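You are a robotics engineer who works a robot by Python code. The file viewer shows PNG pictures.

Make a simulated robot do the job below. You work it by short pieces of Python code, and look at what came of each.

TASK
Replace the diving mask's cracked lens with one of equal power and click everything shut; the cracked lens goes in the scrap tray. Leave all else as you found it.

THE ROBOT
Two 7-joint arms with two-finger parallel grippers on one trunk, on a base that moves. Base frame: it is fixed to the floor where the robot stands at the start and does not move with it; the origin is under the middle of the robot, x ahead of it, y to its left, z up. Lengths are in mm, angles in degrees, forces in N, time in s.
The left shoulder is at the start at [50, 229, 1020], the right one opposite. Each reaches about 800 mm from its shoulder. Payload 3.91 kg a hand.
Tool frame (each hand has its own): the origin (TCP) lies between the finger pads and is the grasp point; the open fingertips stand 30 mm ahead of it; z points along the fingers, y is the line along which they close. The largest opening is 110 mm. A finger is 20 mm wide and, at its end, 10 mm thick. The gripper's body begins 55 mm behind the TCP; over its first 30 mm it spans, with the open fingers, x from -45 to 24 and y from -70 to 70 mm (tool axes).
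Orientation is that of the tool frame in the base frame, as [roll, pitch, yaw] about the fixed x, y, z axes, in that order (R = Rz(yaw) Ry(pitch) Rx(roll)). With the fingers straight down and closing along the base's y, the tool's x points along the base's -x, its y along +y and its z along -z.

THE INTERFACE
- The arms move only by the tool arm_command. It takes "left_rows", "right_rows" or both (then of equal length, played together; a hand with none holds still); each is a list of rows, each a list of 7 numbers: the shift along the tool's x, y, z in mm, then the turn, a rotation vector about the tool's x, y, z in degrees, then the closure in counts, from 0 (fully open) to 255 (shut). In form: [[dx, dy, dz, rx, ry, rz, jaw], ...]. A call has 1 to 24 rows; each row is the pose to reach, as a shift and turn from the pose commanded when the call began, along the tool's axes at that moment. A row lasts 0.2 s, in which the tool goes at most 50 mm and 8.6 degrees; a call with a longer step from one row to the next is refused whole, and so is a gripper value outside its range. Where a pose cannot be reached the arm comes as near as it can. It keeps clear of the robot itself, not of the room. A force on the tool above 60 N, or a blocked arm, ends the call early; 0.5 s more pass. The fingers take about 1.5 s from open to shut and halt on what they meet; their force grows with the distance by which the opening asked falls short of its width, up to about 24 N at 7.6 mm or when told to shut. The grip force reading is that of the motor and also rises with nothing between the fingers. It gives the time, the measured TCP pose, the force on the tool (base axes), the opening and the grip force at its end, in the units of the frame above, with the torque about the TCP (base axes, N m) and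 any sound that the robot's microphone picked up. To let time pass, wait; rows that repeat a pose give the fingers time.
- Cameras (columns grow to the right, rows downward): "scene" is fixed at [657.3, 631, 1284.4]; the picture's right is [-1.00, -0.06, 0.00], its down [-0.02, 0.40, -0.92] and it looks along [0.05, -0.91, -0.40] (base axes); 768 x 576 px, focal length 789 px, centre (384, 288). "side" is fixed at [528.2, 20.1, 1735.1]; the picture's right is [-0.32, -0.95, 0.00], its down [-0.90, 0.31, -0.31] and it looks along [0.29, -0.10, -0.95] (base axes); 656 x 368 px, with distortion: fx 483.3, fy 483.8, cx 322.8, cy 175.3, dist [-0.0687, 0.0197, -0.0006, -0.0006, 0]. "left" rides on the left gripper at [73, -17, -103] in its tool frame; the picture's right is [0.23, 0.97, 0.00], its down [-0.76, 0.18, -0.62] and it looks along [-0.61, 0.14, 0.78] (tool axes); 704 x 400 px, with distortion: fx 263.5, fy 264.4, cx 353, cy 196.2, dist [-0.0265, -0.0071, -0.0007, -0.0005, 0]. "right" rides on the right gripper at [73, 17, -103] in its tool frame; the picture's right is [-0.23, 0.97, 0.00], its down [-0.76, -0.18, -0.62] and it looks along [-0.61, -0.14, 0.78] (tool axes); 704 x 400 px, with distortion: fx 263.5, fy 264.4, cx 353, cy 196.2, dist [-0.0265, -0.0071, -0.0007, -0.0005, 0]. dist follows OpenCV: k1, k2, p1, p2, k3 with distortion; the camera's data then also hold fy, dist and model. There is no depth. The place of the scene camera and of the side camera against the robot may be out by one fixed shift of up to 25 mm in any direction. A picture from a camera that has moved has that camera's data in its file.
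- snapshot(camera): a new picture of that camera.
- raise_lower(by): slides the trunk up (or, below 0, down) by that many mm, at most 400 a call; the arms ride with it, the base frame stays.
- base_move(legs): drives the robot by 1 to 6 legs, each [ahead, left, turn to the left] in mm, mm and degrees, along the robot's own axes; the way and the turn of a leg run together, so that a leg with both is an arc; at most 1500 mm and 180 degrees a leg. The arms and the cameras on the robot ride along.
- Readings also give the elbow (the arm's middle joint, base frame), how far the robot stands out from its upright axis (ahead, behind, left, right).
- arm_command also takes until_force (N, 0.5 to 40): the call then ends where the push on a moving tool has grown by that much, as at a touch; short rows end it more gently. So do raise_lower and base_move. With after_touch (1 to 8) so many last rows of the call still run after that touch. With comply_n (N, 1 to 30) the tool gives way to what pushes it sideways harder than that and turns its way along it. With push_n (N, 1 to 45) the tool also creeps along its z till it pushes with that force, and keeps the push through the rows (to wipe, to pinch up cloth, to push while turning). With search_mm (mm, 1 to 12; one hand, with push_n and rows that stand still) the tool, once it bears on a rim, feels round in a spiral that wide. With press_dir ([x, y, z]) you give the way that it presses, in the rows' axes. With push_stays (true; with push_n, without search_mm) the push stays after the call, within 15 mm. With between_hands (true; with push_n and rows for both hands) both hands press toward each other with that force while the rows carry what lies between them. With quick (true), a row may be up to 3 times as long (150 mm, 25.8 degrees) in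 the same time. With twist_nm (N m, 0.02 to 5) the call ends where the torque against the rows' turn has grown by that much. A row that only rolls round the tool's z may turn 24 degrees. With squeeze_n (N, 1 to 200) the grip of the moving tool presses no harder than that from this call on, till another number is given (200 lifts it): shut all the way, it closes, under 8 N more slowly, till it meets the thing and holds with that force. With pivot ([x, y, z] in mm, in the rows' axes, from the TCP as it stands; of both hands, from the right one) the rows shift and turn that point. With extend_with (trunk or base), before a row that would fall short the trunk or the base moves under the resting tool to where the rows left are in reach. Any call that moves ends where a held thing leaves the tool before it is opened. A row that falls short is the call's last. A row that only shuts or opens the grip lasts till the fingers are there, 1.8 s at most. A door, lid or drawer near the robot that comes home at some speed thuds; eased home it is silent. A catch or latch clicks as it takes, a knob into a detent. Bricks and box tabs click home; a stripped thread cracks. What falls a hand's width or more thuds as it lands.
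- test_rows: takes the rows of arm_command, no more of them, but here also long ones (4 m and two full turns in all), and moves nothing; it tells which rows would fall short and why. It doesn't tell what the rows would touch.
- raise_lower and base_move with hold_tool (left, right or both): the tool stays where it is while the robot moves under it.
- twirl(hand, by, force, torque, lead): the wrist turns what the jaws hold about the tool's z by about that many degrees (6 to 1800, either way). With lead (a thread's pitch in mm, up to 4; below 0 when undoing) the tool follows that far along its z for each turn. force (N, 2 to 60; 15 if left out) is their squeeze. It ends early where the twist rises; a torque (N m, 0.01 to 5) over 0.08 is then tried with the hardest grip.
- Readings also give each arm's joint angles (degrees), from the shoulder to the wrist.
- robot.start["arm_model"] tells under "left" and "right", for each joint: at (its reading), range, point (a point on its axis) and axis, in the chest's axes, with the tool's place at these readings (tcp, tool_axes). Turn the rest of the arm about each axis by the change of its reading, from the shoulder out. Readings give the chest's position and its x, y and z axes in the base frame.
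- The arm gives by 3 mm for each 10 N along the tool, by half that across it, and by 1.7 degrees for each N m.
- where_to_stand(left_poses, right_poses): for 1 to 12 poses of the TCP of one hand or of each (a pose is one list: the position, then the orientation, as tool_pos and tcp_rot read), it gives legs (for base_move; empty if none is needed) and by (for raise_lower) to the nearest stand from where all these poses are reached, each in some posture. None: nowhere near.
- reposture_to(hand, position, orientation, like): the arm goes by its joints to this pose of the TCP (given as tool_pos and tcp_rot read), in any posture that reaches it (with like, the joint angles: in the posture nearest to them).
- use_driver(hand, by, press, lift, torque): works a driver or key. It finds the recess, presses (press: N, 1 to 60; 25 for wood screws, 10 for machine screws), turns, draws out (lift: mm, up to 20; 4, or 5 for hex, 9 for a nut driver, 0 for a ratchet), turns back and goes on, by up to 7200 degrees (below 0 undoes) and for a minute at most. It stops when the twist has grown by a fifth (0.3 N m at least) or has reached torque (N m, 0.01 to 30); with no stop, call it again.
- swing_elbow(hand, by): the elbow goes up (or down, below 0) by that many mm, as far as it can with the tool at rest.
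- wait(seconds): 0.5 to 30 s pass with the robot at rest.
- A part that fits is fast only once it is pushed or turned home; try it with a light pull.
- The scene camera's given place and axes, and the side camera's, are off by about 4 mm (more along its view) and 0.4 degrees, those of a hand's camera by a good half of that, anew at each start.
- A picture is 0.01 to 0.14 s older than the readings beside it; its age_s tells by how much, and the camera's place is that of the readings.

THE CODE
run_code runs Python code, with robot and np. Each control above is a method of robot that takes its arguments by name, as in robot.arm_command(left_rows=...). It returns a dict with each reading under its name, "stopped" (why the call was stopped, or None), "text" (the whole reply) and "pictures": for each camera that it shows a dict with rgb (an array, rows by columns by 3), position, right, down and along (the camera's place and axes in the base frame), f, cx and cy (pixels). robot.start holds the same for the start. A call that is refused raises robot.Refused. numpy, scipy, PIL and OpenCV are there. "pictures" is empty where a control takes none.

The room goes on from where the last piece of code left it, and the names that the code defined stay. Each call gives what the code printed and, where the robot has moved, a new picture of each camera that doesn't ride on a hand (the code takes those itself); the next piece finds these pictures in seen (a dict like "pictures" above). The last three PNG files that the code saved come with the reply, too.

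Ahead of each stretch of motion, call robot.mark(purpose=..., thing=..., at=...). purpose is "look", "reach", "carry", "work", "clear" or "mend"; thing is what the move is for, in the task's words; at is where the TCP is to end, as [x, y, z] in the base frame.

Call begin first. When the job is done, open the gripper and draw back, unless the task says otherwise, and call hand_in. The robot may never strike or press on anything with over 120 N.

Request:
begin()

```text
The code runs in /workdir/runs/start0.
clock: 0.0
left_tool_pos: [520.4, 149.1, 1030.0]
left_tcp_rot: [-180.0, 0.0, -180.0]
left_wrist_force: [-0.3, -0.2, -0.4]
left_moment: [0.01, -0.02, 0.01]
left_grip_width: 109.8
left_gripper_force: 0.0
left_joint angles: [103.1, 25.1, -72.7, 71.9, 94.9, -115.2, 49.8]
left_elbow: [328.8, 341.1, 1092.1]
right_tool_pos: [361.5, -205.4, 1009.6]
right_tcp_rot: [180.0, 0.0, 179.9]
right_wrist_force: [0.0, 0.7, 0.4]
right_moment: [-0.05, 0.04, 0.01]
right_grip_width: 110.2
right_gripper_force: 0.0
right_joint angles: [100.1, 49.8, -65.8, 115.1, -68.9, 115.2, -108.5]
right_elbow: [259.4, -454.1, 1068.3]
trunk travel left (down, up): [-240.0, 263.0]
robot x, y, heading: [-5.1, -0.1, -0.2]
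stands out: [568.0, 295.0, 414.0, 522.0]
chest position: [0.2, 0.9, 1020.7]
chest axes: [[1.0, 0.0, 0.0], [0.0, 1.0, 0.0], [0.0, 0.0, 1.0]]
at 0 s; pictures: scene, side
```

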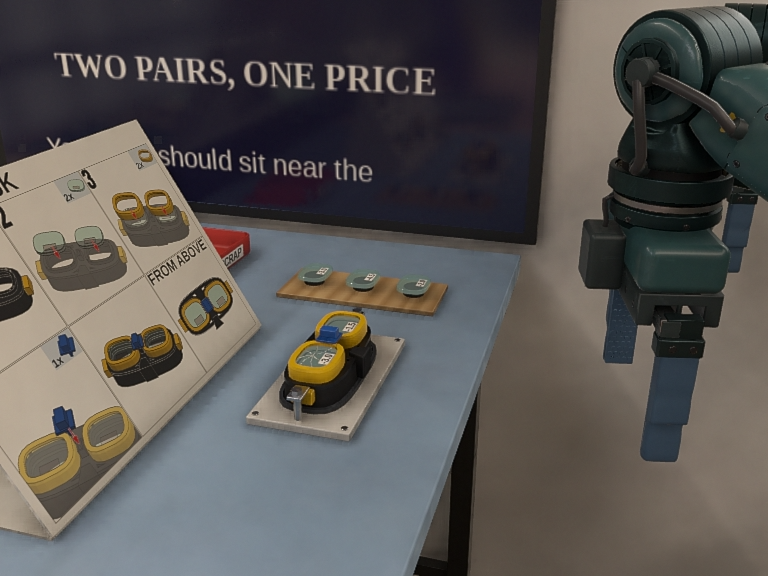

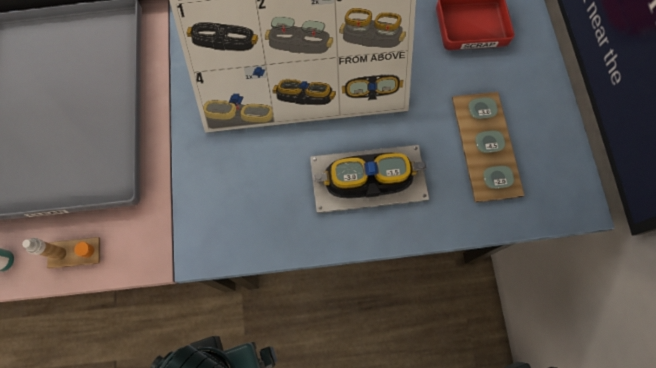

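```python
from PIL import Image
import cv2, os
print(os.getcwd())
P=robot.start['pictures']
for k,v in P.items():
    print(k,{a:(b if a!='rgb' else b.shape) for a,b in v.items()})
print({k:v for k,v in robot.start.items() if k not in('pictures',)})
def crop(p,box,s,name):
    im=Image.fromarray(p['rgb'] if isinstance(p,dict) else p).crop(box)
    im=im.resize((int(im.width*s),int(im.height*s)),Image.BICUBIC); im.save(name)
crop(P['scene'],(230,250,470,450),5,'a.png')
crop(P['scene'],(0,110,280,550),3,'b.png')
crop(P['side'],(290,70,540,230),5,'c.png')
```

```text
/workdir/runs/start0
scene {'position': array([ 657.3,  631. , 1284.4]), 'right': array([-0.9982, -0.0599,  0.    ]), 'down': array([-0.0241,  0.4016, -0.9155]), 'along': array([ 0.0548, -0.9138, -0.4023]), 'f': 788.6, 'cx': 384.0, 'cy': 288.0, 'age_s': 0.082, 'rgb': (576, 768, 3)}
right {'position': array([ 288.6, -189.6, 1112.4]), 'right': array([0.2272, 0.9738, 0.0025]), 'down': array([ 0.7605, -0.1791,  0.6241]), 'along': array([ 0.6083, -0.14  , -0.7813]), 'f': 263.5, 'cx': 353.0, 'cy': 196.2, 'fy': 264.4, 'dist': array([-0.0265, -0.0071, -0.0007, -0.0005,  0.    ]), 'model': 'radial', 'age_s': 0.018, 'rgb': (400, 704, 3)}
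left {'position': array([ 447.2,  133.4, 1134. ]), 'right': array([-0.2269,  0.974 , -0.    ]), 'down': array([0.762 , 0.1776, 0.6227]), 'along': array([ 0.6065,  0.1413, -0.7825]), 'f': 263.5, 'cx': 353.0, 'cy': 196.2, 'fy': 264.4, 'dist': array([-0.0265, -0.0071, -0.0007, -0.0005,  0.    ]), 'model': 'radial', 'age_s': 0.048, 'rgb': (400, 704, 3)}
side {'position': array([ 528.2,   20.1, 1735.1]), 'right': array([-0.3237, -0.9462,  0.    ]), 'down': array([-0.8999,  0.3079, -0.3087]), 'along': array([ 0.2921, -0.0999, -0.9512]), 'f': 483.3, 'cx': 322.8, 'cy': 175.3, 'fy': 483.8, 'dist': array([-0.0687,  0.0197, -0.0006, -0.0006,  0.    ]), 'model': 'radial', 'age_s': 0.085, 'rgb': (368, 656, 3)}
{'stopped': None, 'text': 'clock: 0.0\nleft_tool_pos: [520.4, 149.1, 1030.0]\nleft_tcp_rot: [-180.0, 0.0, -180.0]\nleft_wrist_force: [-0.3, -0.2, -0.4]\nleft_moment: [0.01, -0.02, 0.01]\nleft_grip_width: 109.8\nleft_gripper_force: 0.0\nleft_joint angles: [103.1, 25.1, -72.7, 71.9, 94.9, -115.2, 49.8]\nleft_elbow: [328.8, 341.1, 1092.1]\nright_tool_pos: [361.5, -205.4, 1009.6]\nright_tcp_rot: [180.0, 0.0, 179.9]\nright_wrist_force: [0.0, 0.7, 0.4]\nright_moment: [-0.05, 0.04, 0.01]\nright_grip_width: 110.2\nright_gripper_force: 0.0\nright_joint angles: [100.1, 49.8, -65.8, 115.1, -68.9, 115.2, -108.5]\nright_elbow: [259.4, -454.1, 1068.3]\ntrunk travel left (down, up): [-240.0, 263.0]\nrobot x, y, heading: [-5.1, -0.1, -0.2]\nstands out: [568.0, 295.0, 414.0, 522.0]\nchest position: [0.2, 0.9, 1020.7]\nchest axes: [[1.0, 0.0, 0.0], [0.0, 1.0, 0.0], [0.0, 0.0, 1.0]]', 'clock': 0.0, 'left_tool_pos': [520.4, 149.1, 1030.0], 'left_tcp_rot': [-180.0, 0.0, -180.0], 'left_wrist_force': [-0.3, -0.2, -0.4], 'left_moment': [0.01, -0.02, 0.01], 'left_grip_width': 109.8, 'left_gripper_force':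 0.0, 'left_joint angles': [103.1, 25.1, -72.7, 71.9, 94.9, -115.2, 49.8], 'left_elbow': [328.8, 341.1, 1092.1], 'right_tool_pos': [361.5, -205.4, 1009.6], 'right_tcp_rot': [180.0, 0.0, 179.9], 'right_wrist_force': [0.0, 0.7, 0.4], 'right_moment': [-0.05, 0.04, 0.01], 'right_grip_width': 110.2, 'right_gripper_force': 0.0, 'right_joint angles': [100.1, 49.8, -65.8, 115.1, -68.9, 115.2, -108.5], 'right_elbow': [259.4, -454.1, 1068.3], 'trunk travel left (down, up)': [-240.0, 263.0], 'robot x, y, heading': [-5.1, -0.1, -0.2], 'stands out': [568.0, 295.0, 414.0, 522.0], 'chest position': [0.2, 0.9, 1020.7], 'chest axes': [[1.0, 0.0, 0.0], [0.0, 1.0, 0.0], [0.0, 0.0, 1.0]], 'arm_model': {'left': {'at': [103.06, 25.07, -72.75, 71.91, 94.86, -115.17, 49.77], 'range': [[-66.0, 170.0], [-23.0, 147.0], [-147.0, 147.0], [2.0, 144.0], [-164.0, 164.0], [-115.0, 115.0], [-172.0, 172.0]], 'point': [[50.0, 164.6, 0.0], [50.0, 229.0, 0.0], [132.1, 268.4, 19.0], [330.1, 343.0, 71.1], [401.0, 290.2, 113.4], [520.3, 149.2, 200.1], [520.3, 149.2, 145.1]], 'axis': [[0.0, -1.0, 0.0], [-0.226, 0.0, 0.9741], [-0.8824, -0.4237, -0.2047], [0.3382, -0.2686, -0.9019], [-0.585, 0.6907, -0.4251], [-0.7632, -0.6462, 0.0003], [0.0003, 0.0001, 1.0]], 'slides': [False, False, False, False, False, False, False], 'tcp': [520.3, 149.2, 10.1], 'tool_axes': [[-1.0, -0.0004, 0.0003], [-0.0004, 1.0, -0.0001], [-0.0003, -0.0001, -1.0]]}, 'right': {'at': [100.09, 49.82, -65.84, 115.09, -68.92, 115.16, -108.5], 'range': [[-66.0, 170.0], [-23.0, 147.0], [-147.0, 147.0], [2.0, 144.0], [-164.0, 164.0], [-115.0, 115.0], [-172.0, 172.0]], 'point': [[50.0, -164.6, 0.0], [50.0, -229.0, 0.0], [109.1, -300.0, 10.5], [259.2, -454.1, 45.5], [303.5, -380.6, 93.1], [362.1, -205.8, 180.3], [362.1, -205.6, 125.3]], 'axis': [[0.0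, -1.0, 0.0], [0.1751, 0.0, -0.9845], [0.6353, -0.764, 0.113], [-0.4677, -0.2641, 0.8435], [0.2872, 0.8571, 0.4276], [-0.9482, 0.3177, 0.0001], [0.0008, 0.0026, -1.0]], 'slides': [False, False, False, False, False, False, False], 'tcp': [362.3, -205.3, -9.7], 'tool_axes': [[-1.0, 0.0004, -0.0008], [0.0004, 1.0, 0.0026], [0.0008, 0.0026, -1.0]]}}}
at 0 s; pictures: a.png, b.png, c.png
```

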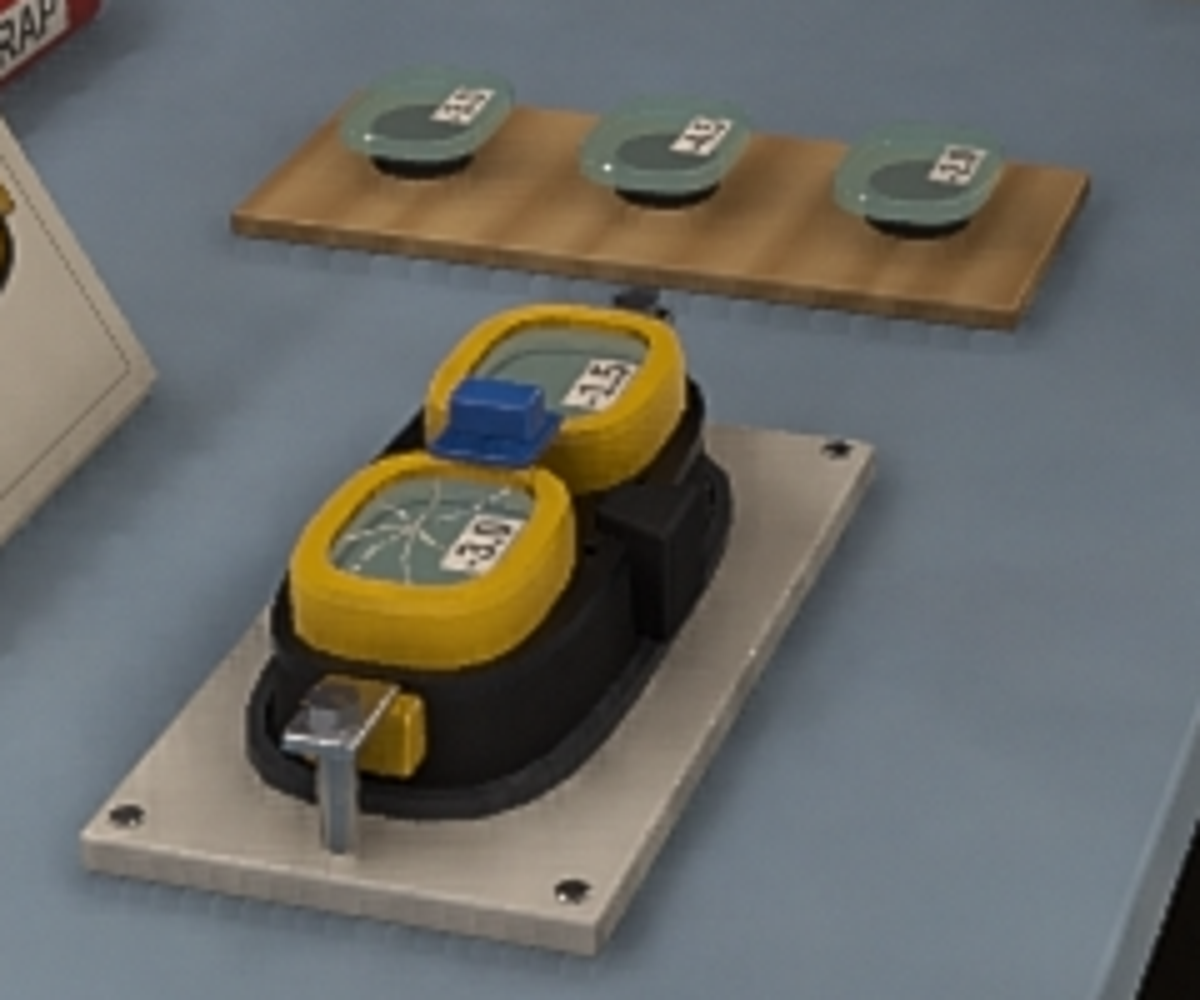

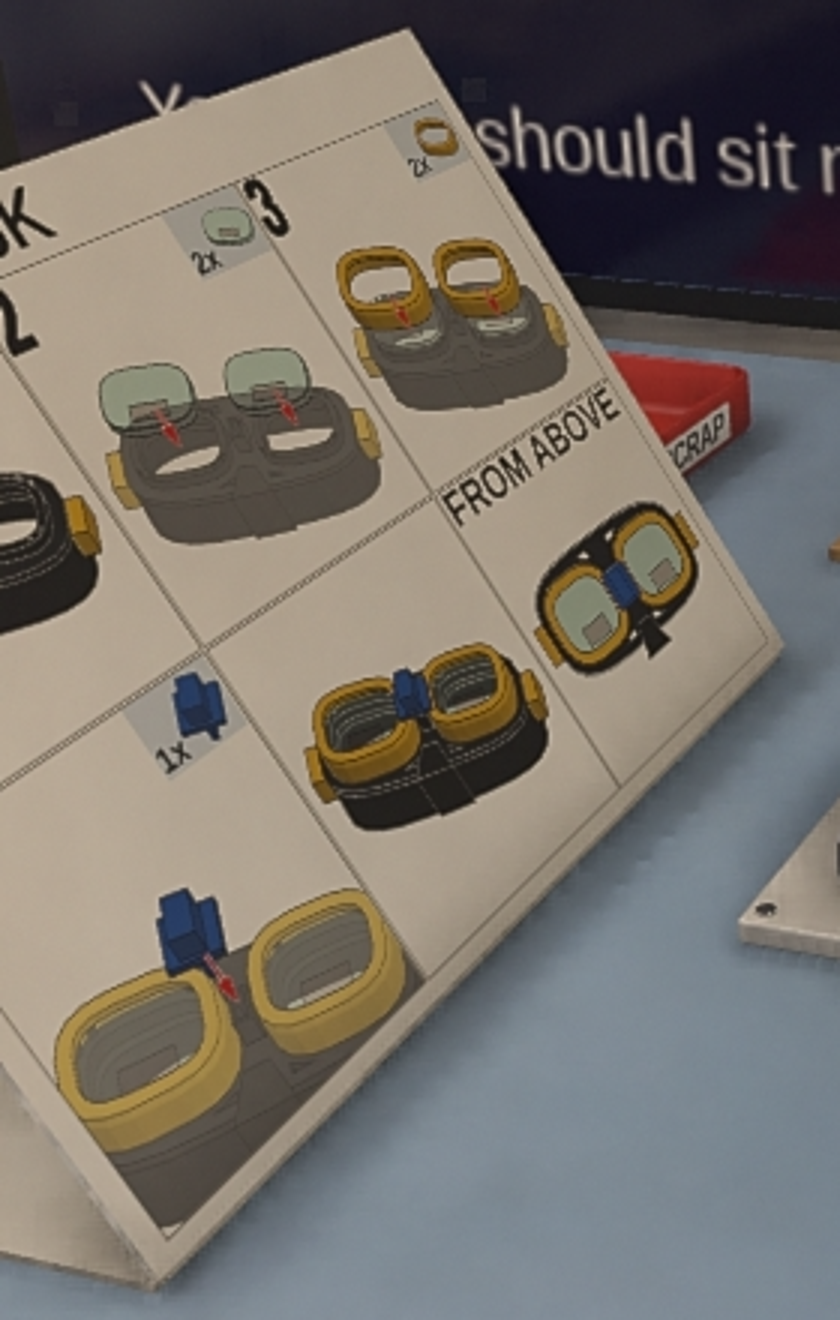

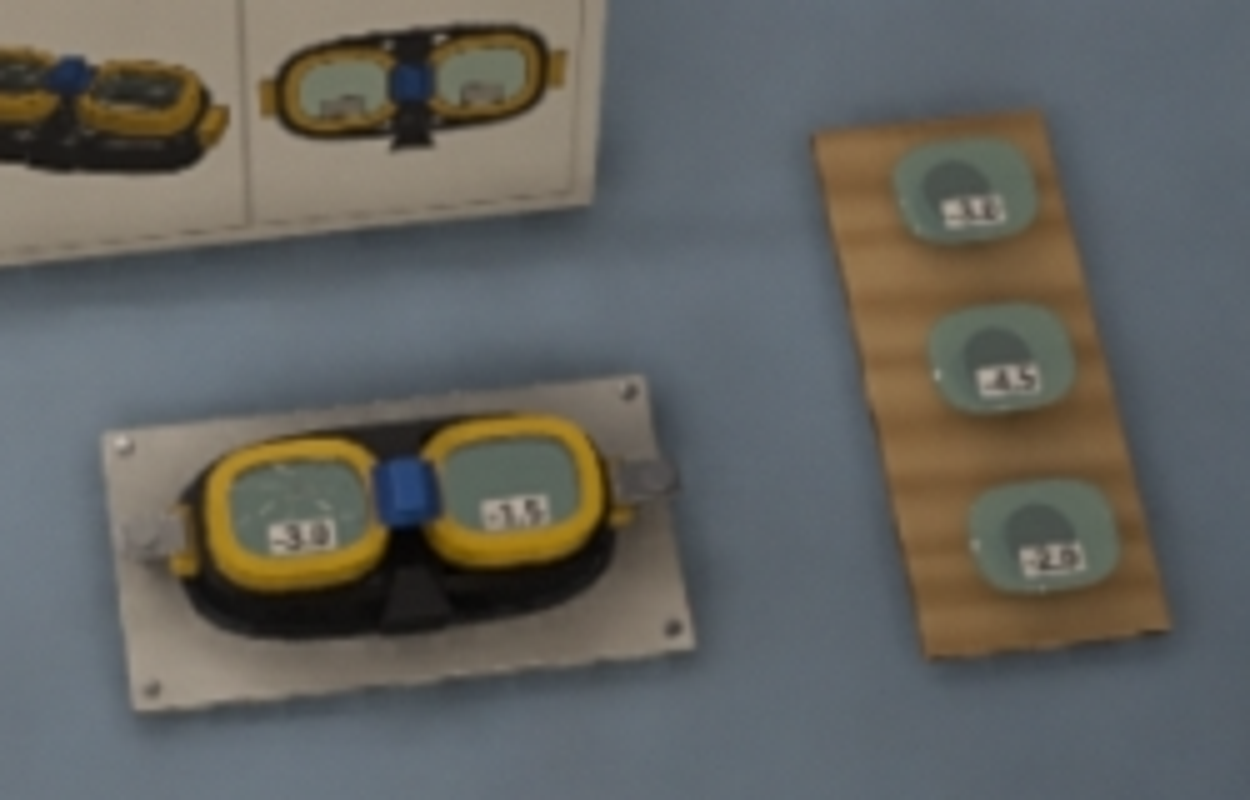

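```python
crop(P['left'],(0,0,704,400),2,'a.png')
crop(P['right'],(0,0,704,400),2,'b.png')
crop(P['side'],(160,0,430,140),5,'c.png')
```

```text
at 0 s; pictures: a.png, b.png, c.png
```

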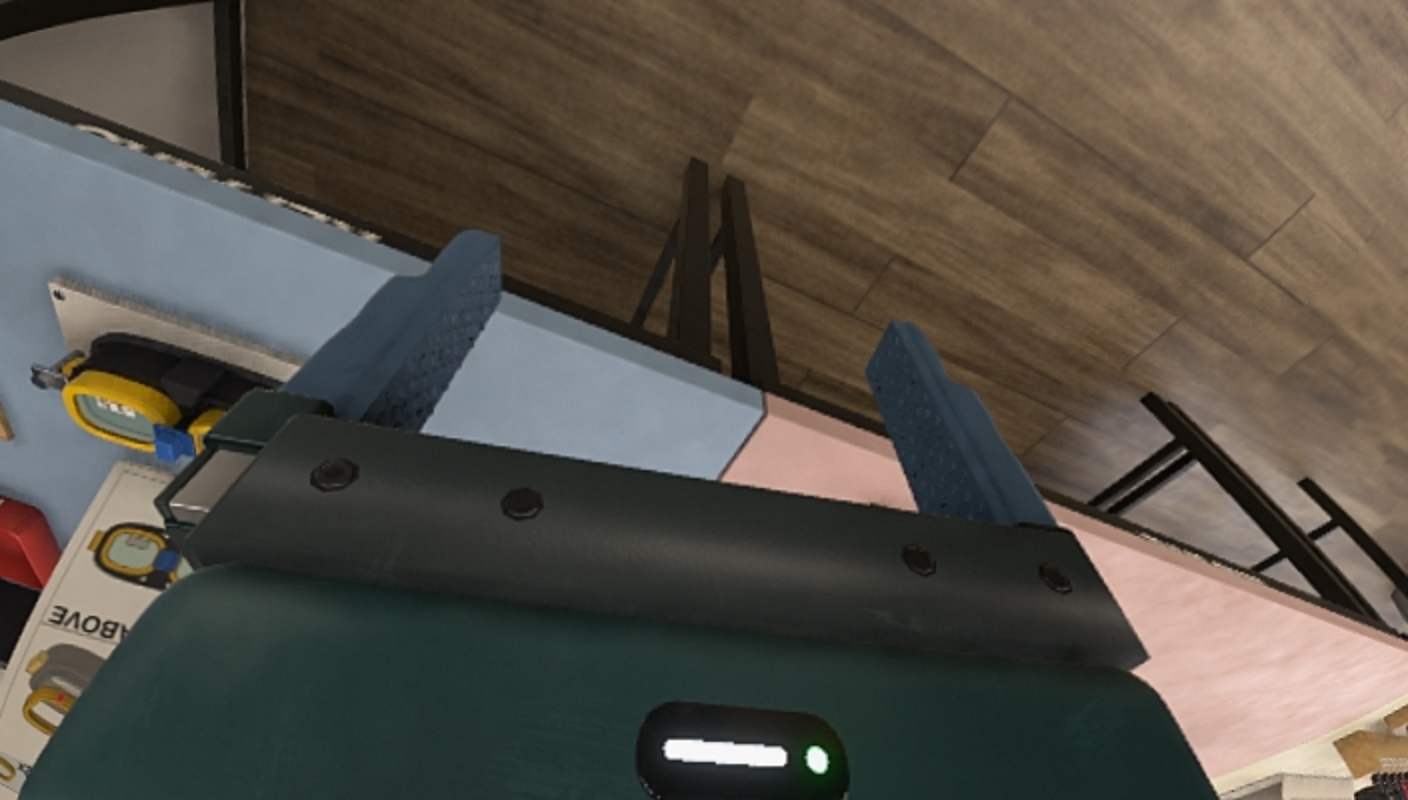

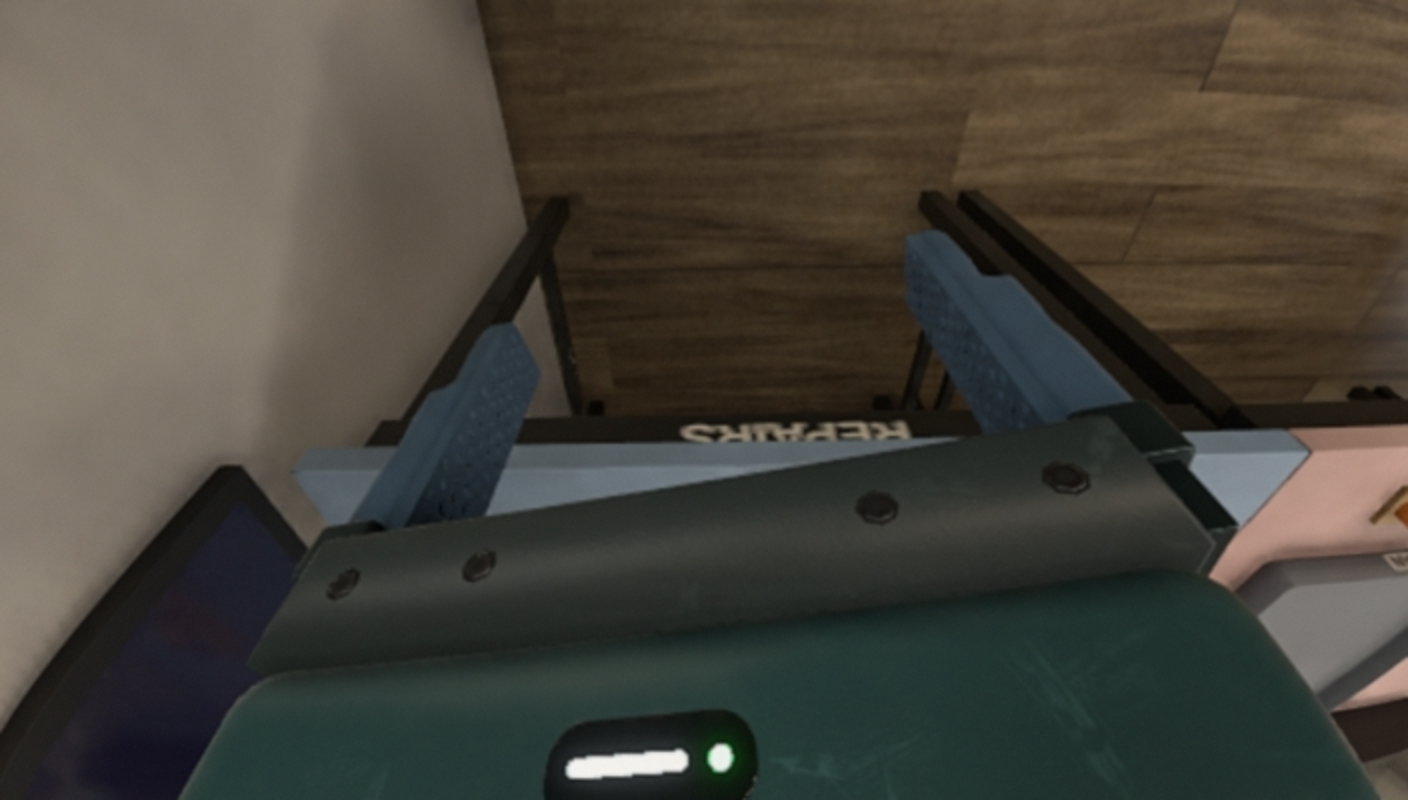

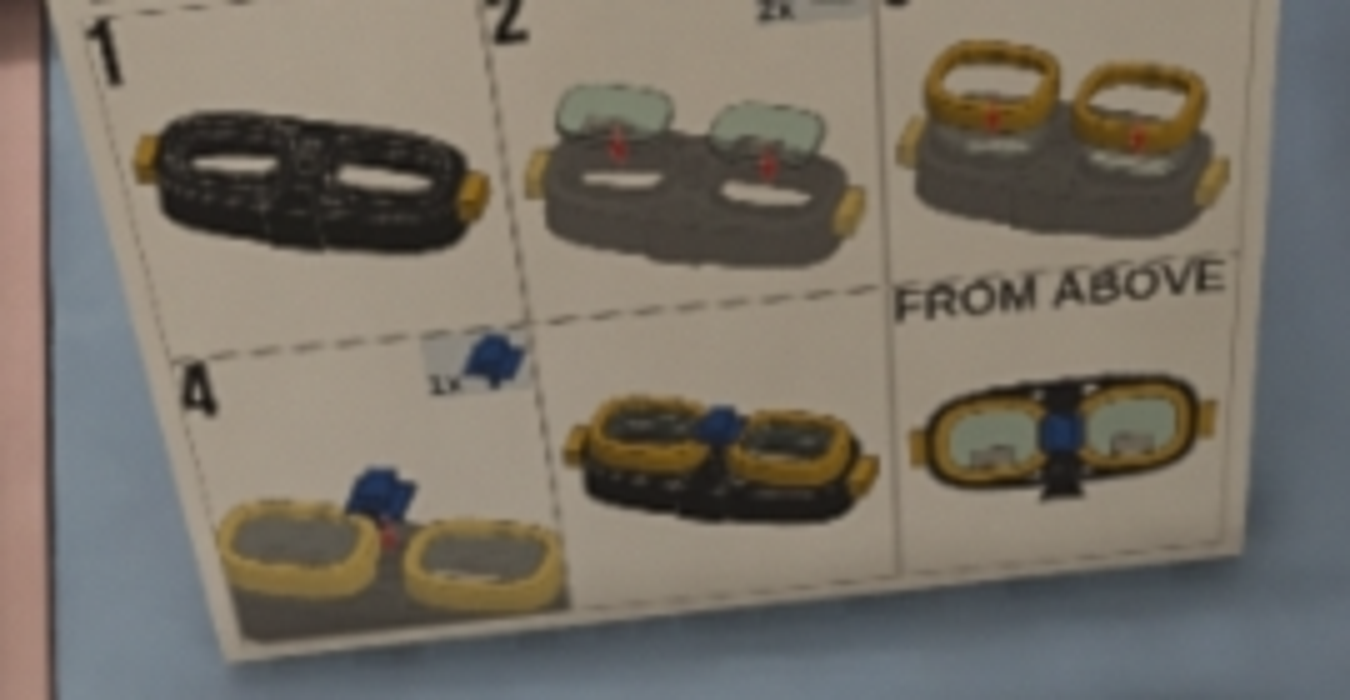

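```python
from scipy.spatial.transform import Rotation as Rot
from scipy.optimize import least_squares
np.set_printoptions(precision=2,suppress=True,linewidth=150)
def Kd(c):
    K=np.array([[c['f'],0,c['cx']],[0,c.get('fy',c['f']),c['cy']],[0,0,1.]]); d=np.array(c.get('dist',np.zeros(5)),float); return K,d
def axes(c): return np.array([c['right'],c['down'],c['along']],float).T
def ray(c,uv):
    K,d=Kd(c); n=cv2.undistortPointsIter(np.array(uv,float).reshape(-1,1,2),K,d,None,None,(3,50,1e-10)).reshape(-1,2) if hasattr(cv2,'undistortPointsIter') else cv2.undistortPoints(np.array(uv,float).reshape(-1,1,2),K,d).reshape(-1,2)
    v=np.c_[n,np.ones(len(n))]@axes(c).T; v/=np.linalg.norm(v,axis=1)[:,None]
    return v[0] if np.ndim(uv)==1 else v
def proj(c,X):
    K,d=Kd(c); Xc=(np.atleast_2d(X)-c['position'])@axes(c)
    u=cv2.projectPoints(Xc.astype(float),np.zeros(3),np.zeros(3),K,d)[0].reshape(-1,2)
    return u[0] if np.ndim(X)==1 else u
def onz(c,uv,z):
    v=ray(c,uv); p=np.array(c['position'],float)
    return p+v*((z-p[2])/v[...,2])[...,None]
def tri(*obs):
    A=np.zeros((3,3));b=np.zeros(3)
    for c,uv in obs:
        v=ray(c,uv);M=np.eye(3)-np.outer(v,v);A+=M;b+=M@c['position']
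    X=np.linalg.solve(A,b)
    return X,[round(float(np.linalg.norm(np.cross(X-c['position'],ray(c,uv)))),1) for c,uv in obs]
def snap(cam,n=1):
    ps=[robot.snapshot(camera=cam)['pictures'][cam] for i in range(n)]
    p=dict(ps[-1]); p['rgb']=np.mean([q['rgb'] for q in ps],0).round().astype(np.uint8); return p
S=P['scene'];D=P['side'];L=P['left'];Rr=P['right']
s=lambda x,y:(230+x/5,250+y/5); d=lambda x,y:(290+x/5,70+y/5)
pts={'plate FL':(s(82,835),d(103,435)),'plate NL':(s(597,920),d(135,710)),'plate NR':(s(877,443),d(695,648)),
'scrFL':(s(127,815),d(124,444)),'scrNL':(s(572,888),d(151,688)),'scrNR':(s(838,447),d(673,627)),
'clip':(s(497,388),d(408,483)),'lab30':(s(482,545),d(302,537)),'lab15':(s(603,385),d(516,513)),
'sp far':(s(465,105),d(973,210)),'sp mid':(s(702,136),d(1009,380)),'sp near':(s(958,165),d(1052,558)),
'board FL':(s(232,212),d(812,133)),'board NL':(s(1015,308),d(925,657)),'board NR':(s(1090,172),d(1170,628)),
'table NR':((521,255),(612,229))}
for k,(a,b) in pts.items(): print(k,*tri((S,a),(D,b)))
print('with hand cams')
for k,uv in {'scrNR':(59/2,295/2),'plate NR':(49/2,283/2),'clip':(172/2,449/2),'lab15':(116/2,407/2)}.items():
    X,_=tri((S,pts[k][0]),(D,pts[k][1])); print(k,proj(L,X),uv)
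print(proj(Rr,tri((S,(521,255)),(D,(612,229)))[0]),(293/2,470/2))
print('table NL',tri((L,(762/2,414/2)),(Rr,(1310/2,452/2))),tri((L,(762/2,414/2)),(D,(174,281))))
```

```text
plate FL [847.55 -64.64 827.04] [3.5, 3.5]
plate NL [736.51 -40.41 826.64] [3.8, 3.8]
plate NR [ 688.05 -254.7   826.56] [4.8, 4.8]
scrFL [839.99 -71.2  828.31] [4.3, 4.3]
scrNL [742.42 -48.94 828.4 ] [3.7, 3.7]
scrNR [ 698.04 -249.31  828.04] [5.2, 5.2]
clip [ 770.68 -159.89  887.09] [4.5, 4.5]
lab30 [ 768.97 -118.33  869.63] [4.1, 4.1]
lab15 [ 751.07 -197.97  869.49] [4.8, 4.8]
sp far [ 816.42 -429.16  844.46] [6.3, 6.3]
sp mid [ 744.97 -411.89  843.29] [5.7, 5.7]
sp near [ 671.52 -396.39  842.68] [6.1, 6.1]
board FL [ 877.76 -388.82  826.22] [5.3, 5.3]
board NL [ 654.42 -339.32  825.23] [5.7, 5.7]
board NR [ 632.99 -437.93  823.39] [6.1, 6.1]
table NR [ 512.94 -578.89  817.48] [6.8, 6.8]
with hand cams
scrNR [ 38.1 146.4] (29.5, 147.5)
plate NR [ 32.1  138.73] (24.5, 141.5)
clip [ 90.72 225.78] (86.0, 224.5)
lab15 [ 66.69 201.81] (58.0, 203.5)
[151.15 230.73] (146.5, 235.0)
table NL (array([700.56, 239.13, 818.11]), [2.2, 2.2]) (array([703.38, 247.16, 818.56]), [8.4, 8.4])
at 0 s; pictures: none, as the robot has not moved
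```

```python
th=np.radians(-12.9); A_=np.array([np.cos(th),np.sin(th),0]); L_=np.array([-np.sin(th),np.cos(th),0]); Z_=np.array([0,0,1.])
TB=np.array([A_,L_,Z_])
toT=lambda X:np.asarray(X)@TB.T
toB=lambda X:np.asarray(X,float)@TB
for k,uv,z in [('tableNL',(174,281),818),('tableNR',(612,229),818),('tableR far',(545,0),818),('tray NL top',(444,41),850),('tray NR top',(515,35),850),('tray NL bot',(446,52),818),('tray mid',(475,18),822),('sheet L',(205,131),818),('sheet R',(408,111),818),('wall1',(492,255),0),('wall2',(522,366),0),('tv',(632,233),830),('clip',d(408,483),887),('farlens',d(965,190),843)]:
    print(k,onz(D,uv,z),toT(onz(D,uv,z)))
print('tray NR top',toT(tri((S,(249,234)),(D,(515,35)))[0]))
print('tv corner',toT(tri((S,(537,245)),(D,(632,234)))[0]),toT(tri((Rr,(232/2,466/2)),(D,(632,234)))[0]))
print('leg feet',toT(onz(Rr,(932/2,196/2),0)),toT(onz(Rr,(558/2,200/2),0)),toT(onz(L,(697/2,160/2),0)))
print('wall R',toT(onz(Rr,(478/2,5/2),0)),toT(onz(Rr,(525/2,220/2),0)))
print('NL',toT(onz(L,(762/2,414/2),818)),toT(onz(Rr,(1310/2,452/2),818)),'NR',toT(onz(Rr,(293/2,470/2),818)))
print('plate NR by L',toT(onz(L,(24.5,141.5),826)),toT(onz(D,d(695,648),826)),toT(onz(S,s(877,443),826)))
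S=snap('scene',8);D=snap('side',8)
crop(S,(275,300,385,420),9,'a.png')
crop(D,(455,88,525,198),9,'b.png')
crop(S,(290,255,440,305),9,'c.png')
```

```text
tableNL [702.85 255.88 818.  ] [627.99 406.33 818.  ]
tableNR [ 519.65 -580.06  818.  ] [ 636.03 -449.41  818.  ]
tableR far [1046.66 -702.12  818.  ] [1176.99 -450.74  818.  ]
tray NL top [1001.31 -415.69  850.  ] [1068.84 -181.66  850.  ]
tray NR top [ 966.82 -569.64  850.  ] [1069.59 -339.42  850.  ]
tray NL bot [ 991.17 -424.26  818.  ] [1060.87 -192.28  818.  ]
tray mid [1049.75 -521.15  822.  ] [1139.6  -273.64  822.  ]
sheet L [979.41 122.82 818.  ] [927.27 338.37 818.  ]
sheet R [ 885.77 -290.64  818.  ] [928.3  -85.56 818.  ]
wall1 [ 575.95 -643.6     0.  ] [ 705.1  -498.78    0.  ]
wall2 [ 193.8  -584.34    0.  ] [ 319.36 -526.33    0.  ]
tv [ 499.24 -606.65  830.  ] [ 622.08 -479.88  830.  ]
clip [ 775.35 -160.22  887.  ] [791.55  16.92 887.  ]
farlens [ 832.85 -431.54  843.  ] [ 908.18 -234.71  843.  ]
tray NR top [1060.32 -339.87  850.1 ]
tv corner [ 610.69 -482.14  825.67] [ 616.67 -482.14  835.24]
leg feet [689.18 355.89   0.  ] [ 695.22 -429.92    0.  ] [681.45 343.84   0.  ]
wall R [ 356.76 -511.38    0.  ] [ 737.16 -508.6     0.  ]
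NL [632.27 389.62 818.  ] [626.58 388.26 818.  ] NR [ 638.87 -462.25  818.  ]
plate NR by L [ 738.27 -107.76  826.  ] [732.59 -94.35 826.  ] [722.68 -94.61 826.  ]
at 0 s; pictures: a.png, b.png, c.png
```

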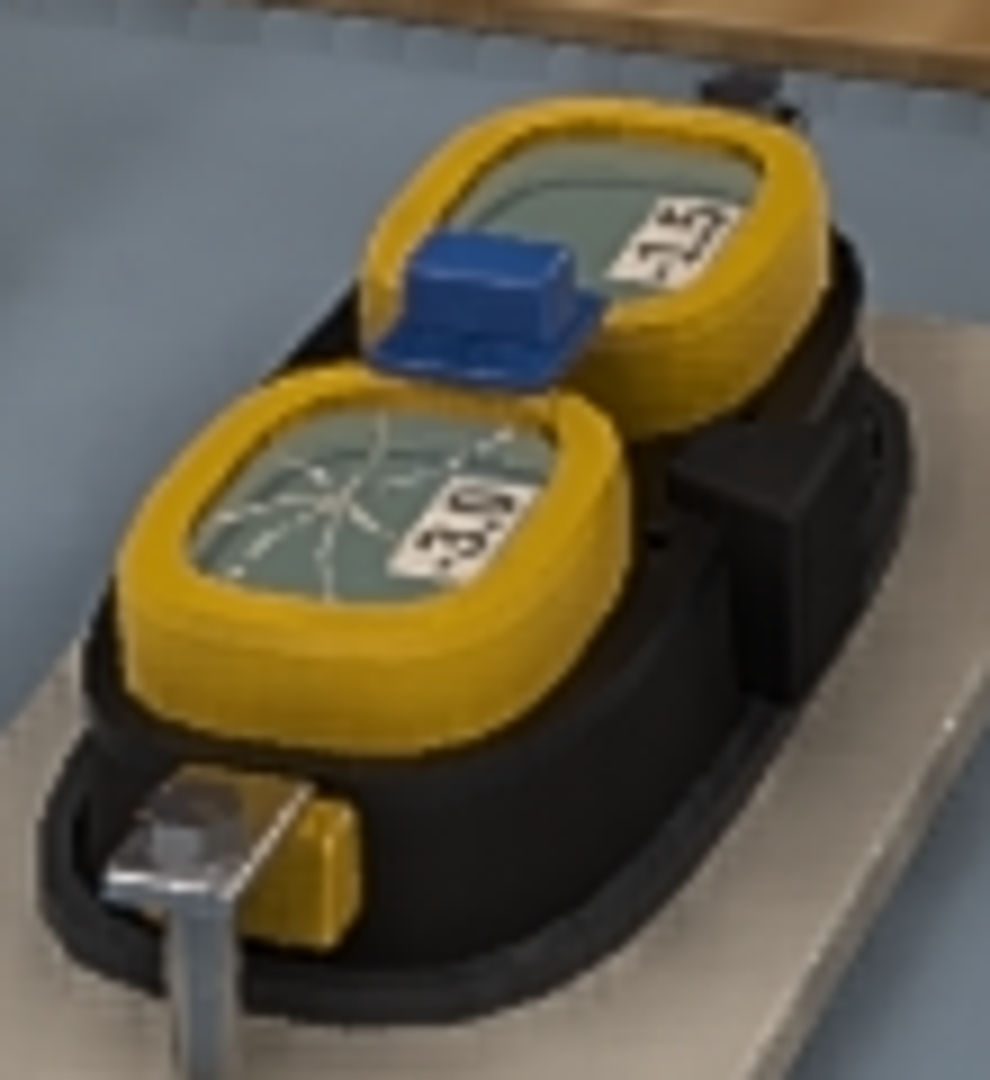

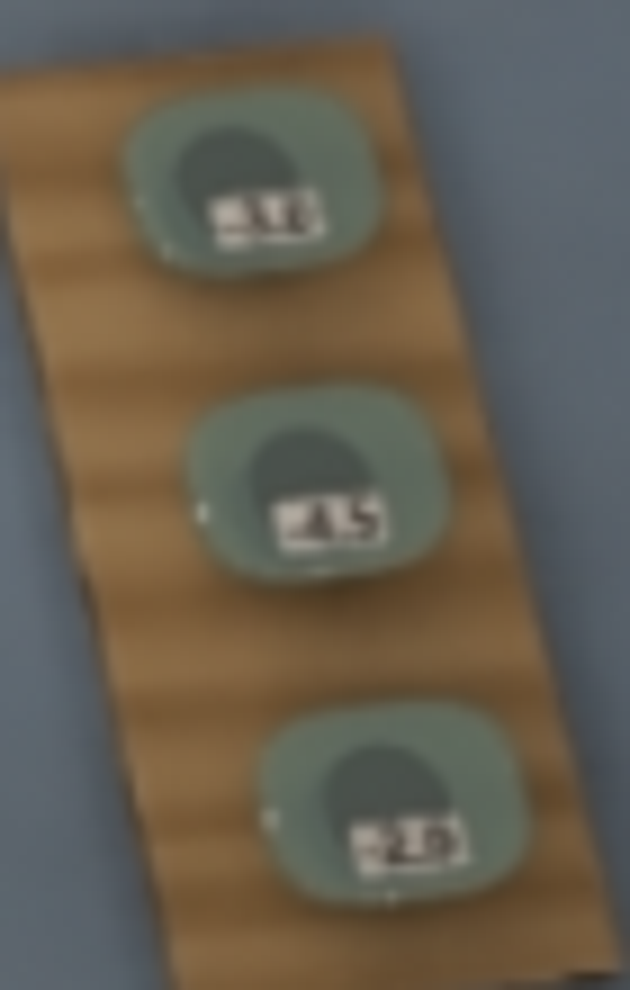

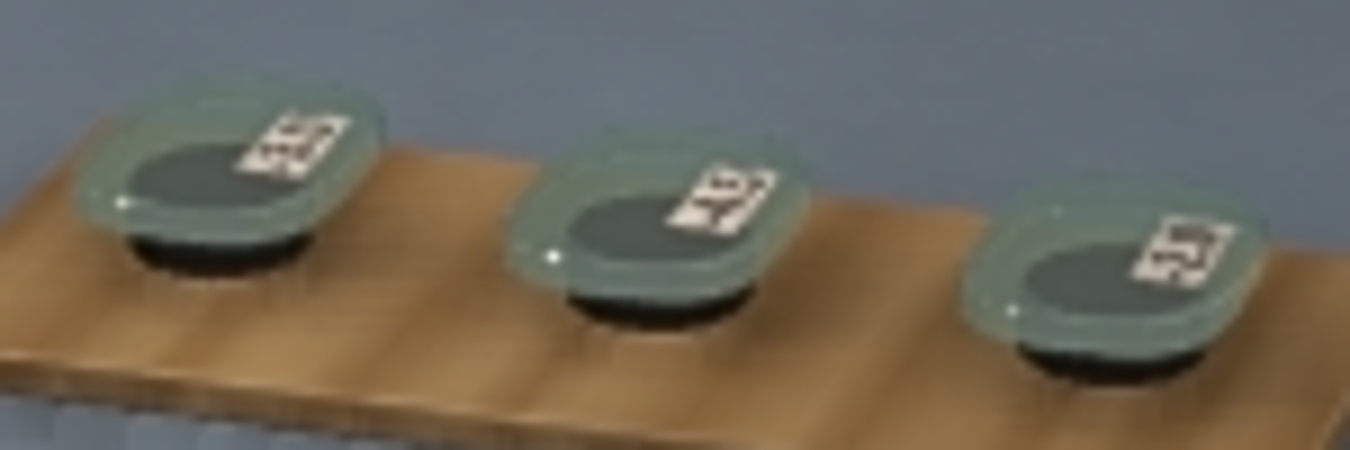

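```python
def Rtool(xhead,tilt=0):
    # xhead: heading of tool x in table frame (deg); tilt: fingers lean toward +a
    h=np.radians(xhead); x=np.cos(h)*A_+np.sin(h)*L_; z=-Z_; y=np.cross(z,x)
    return Rot.from_rotvec(-np.radians(tilt)*L_).as_matrix()@np.array([x,y,z]).T
rpy=lambda R:Rot.from_matrix(R).as_euler('xyz',degrees=True)
pose=lambda p,R:[float(v) for v in list(toB(p))+list(rpy(R))]
print(Rtool(90,15))
for tilt in (0,10,20):
    r=robot.where_to_stand(left_poses=[pose([790,5,910],Rtool(180))],right_poses=[pose([790,45,890],Rtool(90)),pose([905,-248,865],Rtool(90)),pose([1105,-255,855],Rtool(90,tilt))])
    print(tilt,r['text'])
# sheet top corner
v=ray(S,(135,120));p=S['position'];t=(-86-p@L_)/(v@L_);print(toT(p+t*v))
v=ray(S,(261,326));t=(-86-p@L_)/(v@L_);print(toT(p+t*v))
crop(D,(420,0,540,70),8,'a.png')
```

```text
[[ 0.22  0.94  0.25]
 [ 0.97 -0.22 -0.06]
 [ 0.    0.26 -0.97]]
0 legs: [[450.0, -150.0, 0.0]]
by: 0.0
10 legs: [[450.0, -150.0, 0.0]]
by: 0.0
20 legs: [[450.0, -75.0, 0.0]]
by: 0.0
[1068.19  -86.   1082.87]
[917.13 -86.   820.6 ]
at 0 s; pictures: scene, side, a.png
```

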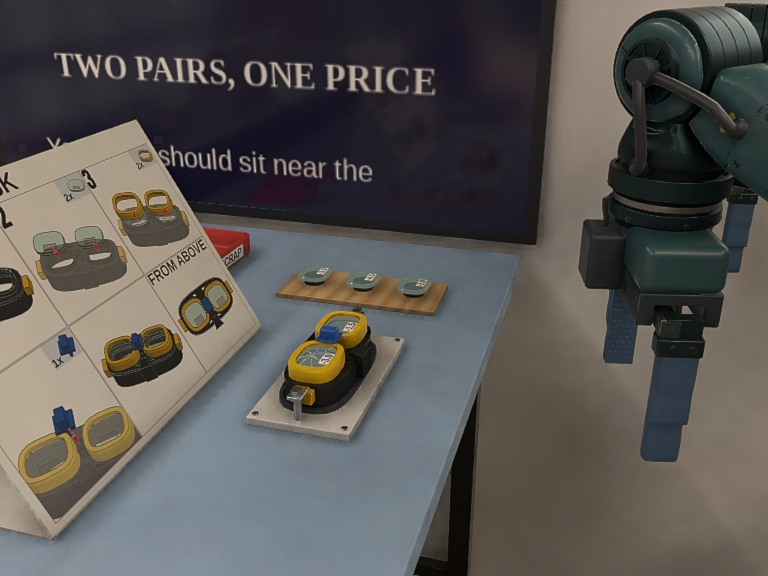

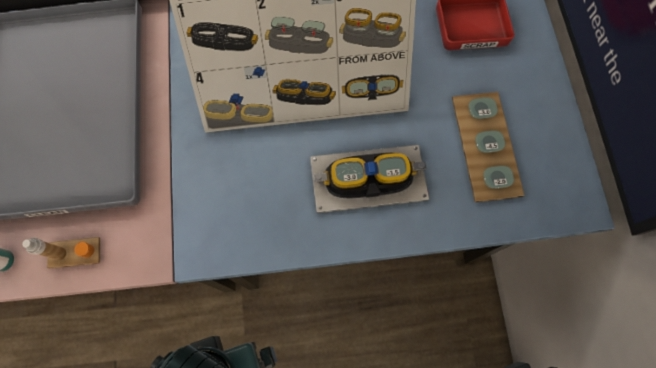

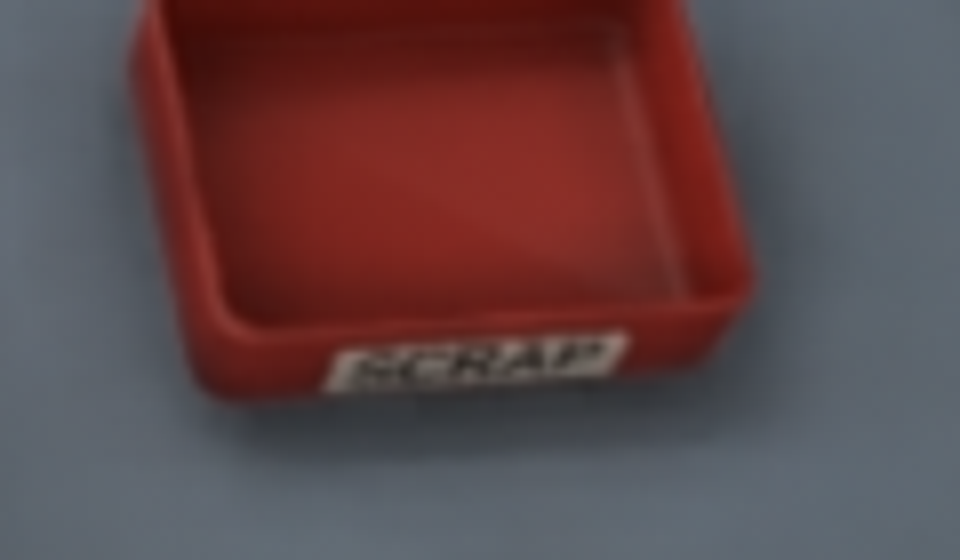

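```python
for a in (1150,1200,1250,1300,1400,1600):
    print(a,robot.where_to_stand(right_poses=[pose([a,-255,900],Rtool(90))])['text'].replace('\n',' '))
AM=robot.start['arm_model']
def fk(hand,q):
    m=AM[hand];R=np.eye(3);t=np.zeros(3);pts=[]
    for i in range(7):
        p=np.array(m['point'][i]);pts.append(R@p+t)
        Ri=Rot.from_rotvec(np.radians(q[i]-m['at'][i])*np.array(m['axis'][i])).as_matrix()
        t=t+R@(p-Ri@p);R=R@Ri
    return R@np.array(m['tcp'])+t,R@np.array(m['tool_axes']).T,np.array(pts)
for e in (2,10,20,30,40):
    q=np.array(AM['right']['at']);q[3]=e;_,_,p=fk('right',q);print(e,np.linalg.norm(p[5]-p[1]))
def ik(hand,p,R,chest,q0,w=0.05):
    rg=np.array(AM[hand]['range']);q0=np.clip(q0,rg[:,0]+.01,rg[:,1]-.01)
    def f(q):
        P_,R_,_=fk(hand,q);return np.r_[P_+chest-p,Rot.from_matrix(R_@R.T).as_rotvec()*300,w*(q-q0)]
    r=least_squares(f,q0,bounds=(rg[:,0],rg[:,1]));return r.x,np.linalg.norm(r.fun[:6]),fk(hand,r.x)[2]+chest
for chest in ([420,10,1020],[420,10,1100]):
    chest=np.array(chest,float);print(chest,toT(chest))
    q=np.array(AM['right']['at'])
    for n,p,R in [('park',[760,-170,1000],Rtool(90)),('rim',[790,45,890],Rtool(90)),('rimdown',[800,-150,850],Rtool(90)),('lens',[905,-248,865],Rtool(90)),('tray',[1120,-255,860],Rtool(90,15)),('tray',[1120,-255,860],Rtool(90,5))]:
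        q,e,pp=ik('right',toB(p),R,chest,q);print(n,q,round(e,1),toT(pp[3]))
    q=np.array(AM['left']['at'])
    for n,p,R in [('clip',[790,5,910],Rtool(180)),('park',[760,260,1000],Rtool(180))]:
        q,e,pp=ik('left',toB(p),R,chest,q);print(n,q,round(e,1),toT(pp[3]))
```

```text
1150 legs: [[375.0, -225.0, 0.0], [0.0, 0.0, 60.0]] by: 0.0
1200 legs: [[375.0, -225.0, 0.0], [0.0, 0.0, 60.0]] by: 0.0
1250 legs: None by: None
1300 legs: None by: None
1400 legs: None by: None
1600 legs: None by: None
2 610.6358278977459
10 611.193007006147
20 607.7043760371288
30 599.5920814177164
40 586.9179138087945
[ 420.   10. 1020.] [ 407.17  103.51 1020.  ]
park [131.28  83.49 -95.48 126.38 -63.47 115.   -28.45] 0.3 [ 616.73 -397.09 1054.81]
rim [ 109.94   43.95 -100.04  122.72  -75.84   85.72   -0.12] 0.0 [ 770.09 -254.49 1097.5 ]
rimdown [ 107.65   83.69 -104.18  129.47  -86.38   91.38  -31.51] 0.0 [ 626.3  -395.16 1031.53]
lens [ 107.93   80.76 -103.89   99.91  -86.54   93.27  -58.19] 0.0 [ 639.99 -388.81 1036.68]
tray [  96.66   48.16 -100.1    42.65  -85.1    74.9   -82.76] 0.2 [ 770.45 -271.7  1042.21]
tray [ 93.73  30.85 -98.32   8.61 -82.4   86.98 -99.44] 3.0 [ 807.66 -185.36 1035.11]
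clip [  94.55  -18.08  -79.28   72.6    91.38 -100.17   78.3 ] 0.0 [ 710.57  290.01 1046.65]
park [  97.02   24.91  -65.88  105.43  104.4  -114.01   72.07] 0.0 [ 657.82  512.79 1063.46]
[ 420.   10. 1100.] [ 407.17  103.51 1100.  ]
park [ 93.52  90.05 -72.4  133.94 -74.99 105.03 -31.22] 0.1 [ 594.14 -406.65 1107.18]
rim [ 80.85  44.58 -83.94 123.81 -95.62  93.29   1.62] 0.0 [ 778.68 -255.07 1064.73]
rimdown [ 75.81  82.95 -87.95 128.32 -98.89  81.67 -31.1 ] 0.0 [ 630.03 -393.49 1086.52]
lens [ 78.63  80.78 -85.29  99.67 -92.89  83.88 -58.12] 0.0 [ 641.22 -388.46 1087.94]
tray [ 81.41  47.5  -83.94  41.23 -95.38  70.53 -83.16] 0.2 [ 771.34 -268.74 1068.59]
tray [ 84.15  30.62 -83.11   8.25 -93.77  80.23 -99.69] 4.1 [ 807.2  -184.28 1074.15]
clip [ 85.16 -17.23 -85.2   74.74  83.88 -94.78  78.63] 0.0 [ 711.52  294.33 1077.23]
park [  89.65   28.1   -72.48  111.94   96.36 -106.19   71.8 ] 0.0 [ 651.33  526.84 1104.32]
at 0 s; pictures: scene, side
```

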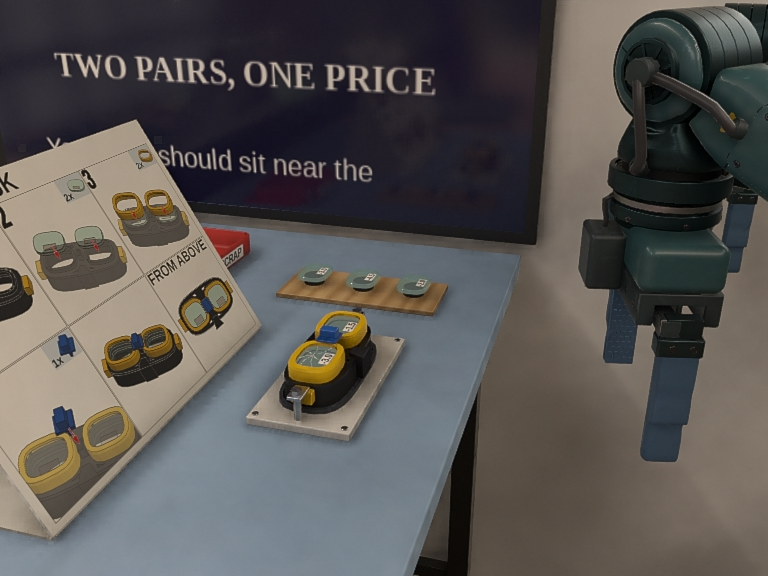

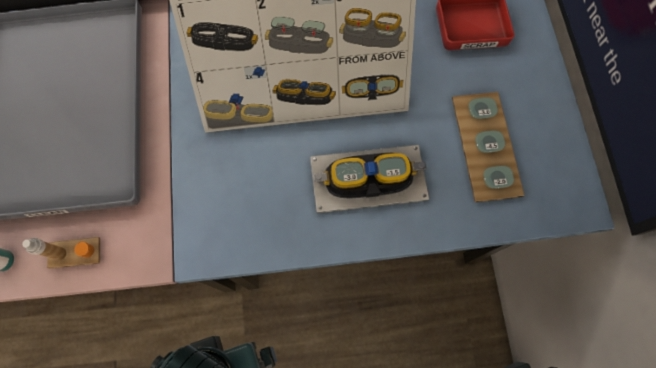

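```python
def poseB(p,R): return [float(v) for v in list(p)+list(rpy(R))]
for dx,dy in [(0,75),(0,150),(0,225),(0,300),(75,75),(75,150),(-75,150),(-75,225),(150,150)]:
    o=np.array([dx,dy,0])
    r=robot.where_to_stand(left_poses=[poseB(toB([790,5,910])+o,Rtool(180))],right_poses=[poseB(toB([790,45,890])+o,Rtool(90)),poseB(toB([1105,-255,855])+o,Rtool(90,0))])
    print(dx,dy,r['text'].replace('\n',' '))
```

```text
0 75 legs: [[375.0, -225.0, 0.0], [0.0, 0.0, 30.0]] by: 0.0
0 150 legs: [[450.0, 0.0, 0.0], [0.0, 0.0, 15.0]] by: 0.0
0 225 legs: [[450.0, 0.0, 0.0], [0.0, 0.0, 15.0]] by: 0.0
0 300 legs: [[450.0, 0.0, 0.0], [0.0, 0.0, 15.0]] by: 0.0
75 75 legs: [[375.0, -225.0, 0.0], [0.0, 0.0, 30.0]] by: 0.0
75 150 legs: [[450.0, 0.0, 0.0], [0.0, 0.0, 15.0]] by: -100.0
-75 150 legs: [[450.0, 0.0, 0.0]] by: 0.0
-75 225 legs: [[450.0, 0.0, 0.0]] by: 0.0
150 150 legs: None by: None
at 0 s; pictures: scene, side
```

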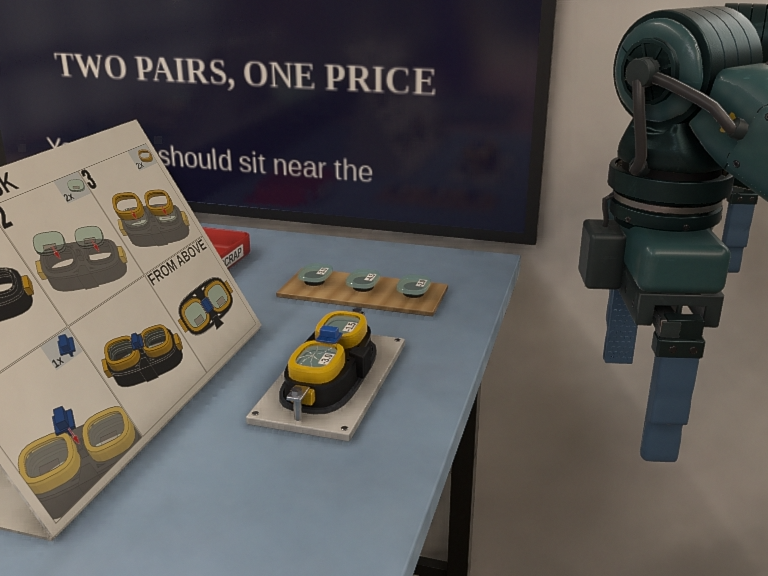

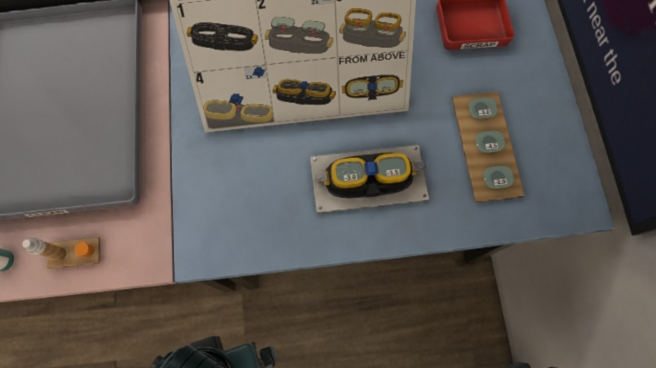

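```python
robot.mark(purpose='reach',thing='diving mask',at=[791,-205,1010])
r=robot.base_move(legs=[[430,5,0]])
print(r['text'])
R1=snap('right',4);L1=snap('left',4)
crop(R1,(0,0,704,400),2,'a.png');crop(L1,(0,0,704,400),2,'b.png')
```

```text
clock: 2.8
left_tool_pos: [936.0, 159.8, 1028.7]
left_tcp_rot: [180.0, 0.0, -179.5]
left_wrist_force: [0.1, 2.1, -0.4]
left_moment: [0.0, -0.05, 0.0]
left_grip_width: 109.8
left_gripper_force: 0.1
left_joint angles: [103.1, 25.1, -72.7, 71.9, 94.9, -115.2, 49.8]
left_elbow: [744.8, 352.4, 1092.8]
right_tool_pos: [780.2, -196.3, 1010.7]
right_tcp_rot: [179.9, 0.0, -179.6]
right_wrist_force: [0.4, 0.1, -0.1]
right_moment: [0.0, -0.01, 0.0]
right_grip_width: 110.2
right_gripper_force: 0.0
right_joint angles: [100.1, 49.8, -65.8, 115.1, -68.9, 115.2, -108.5]
right_elbow: [679.2, -446.6, 1065.1]
trunk travel left (down, up): [-240.0, 263.0]
robot x, y, heading: [417.0, 13.0, 0.5]
stands out: [568.0, 295.0, 414.0, 522.0]
chest position: [415.9, 7.9, 1020.3]
chest axes: [[1.0, 0.0076, 0.0], [-0.0076, 1.0, -0.0002], [0.0, 0.0002, 1.0]]
at 3 s; pictures: scene, side, a.png, b.png
```

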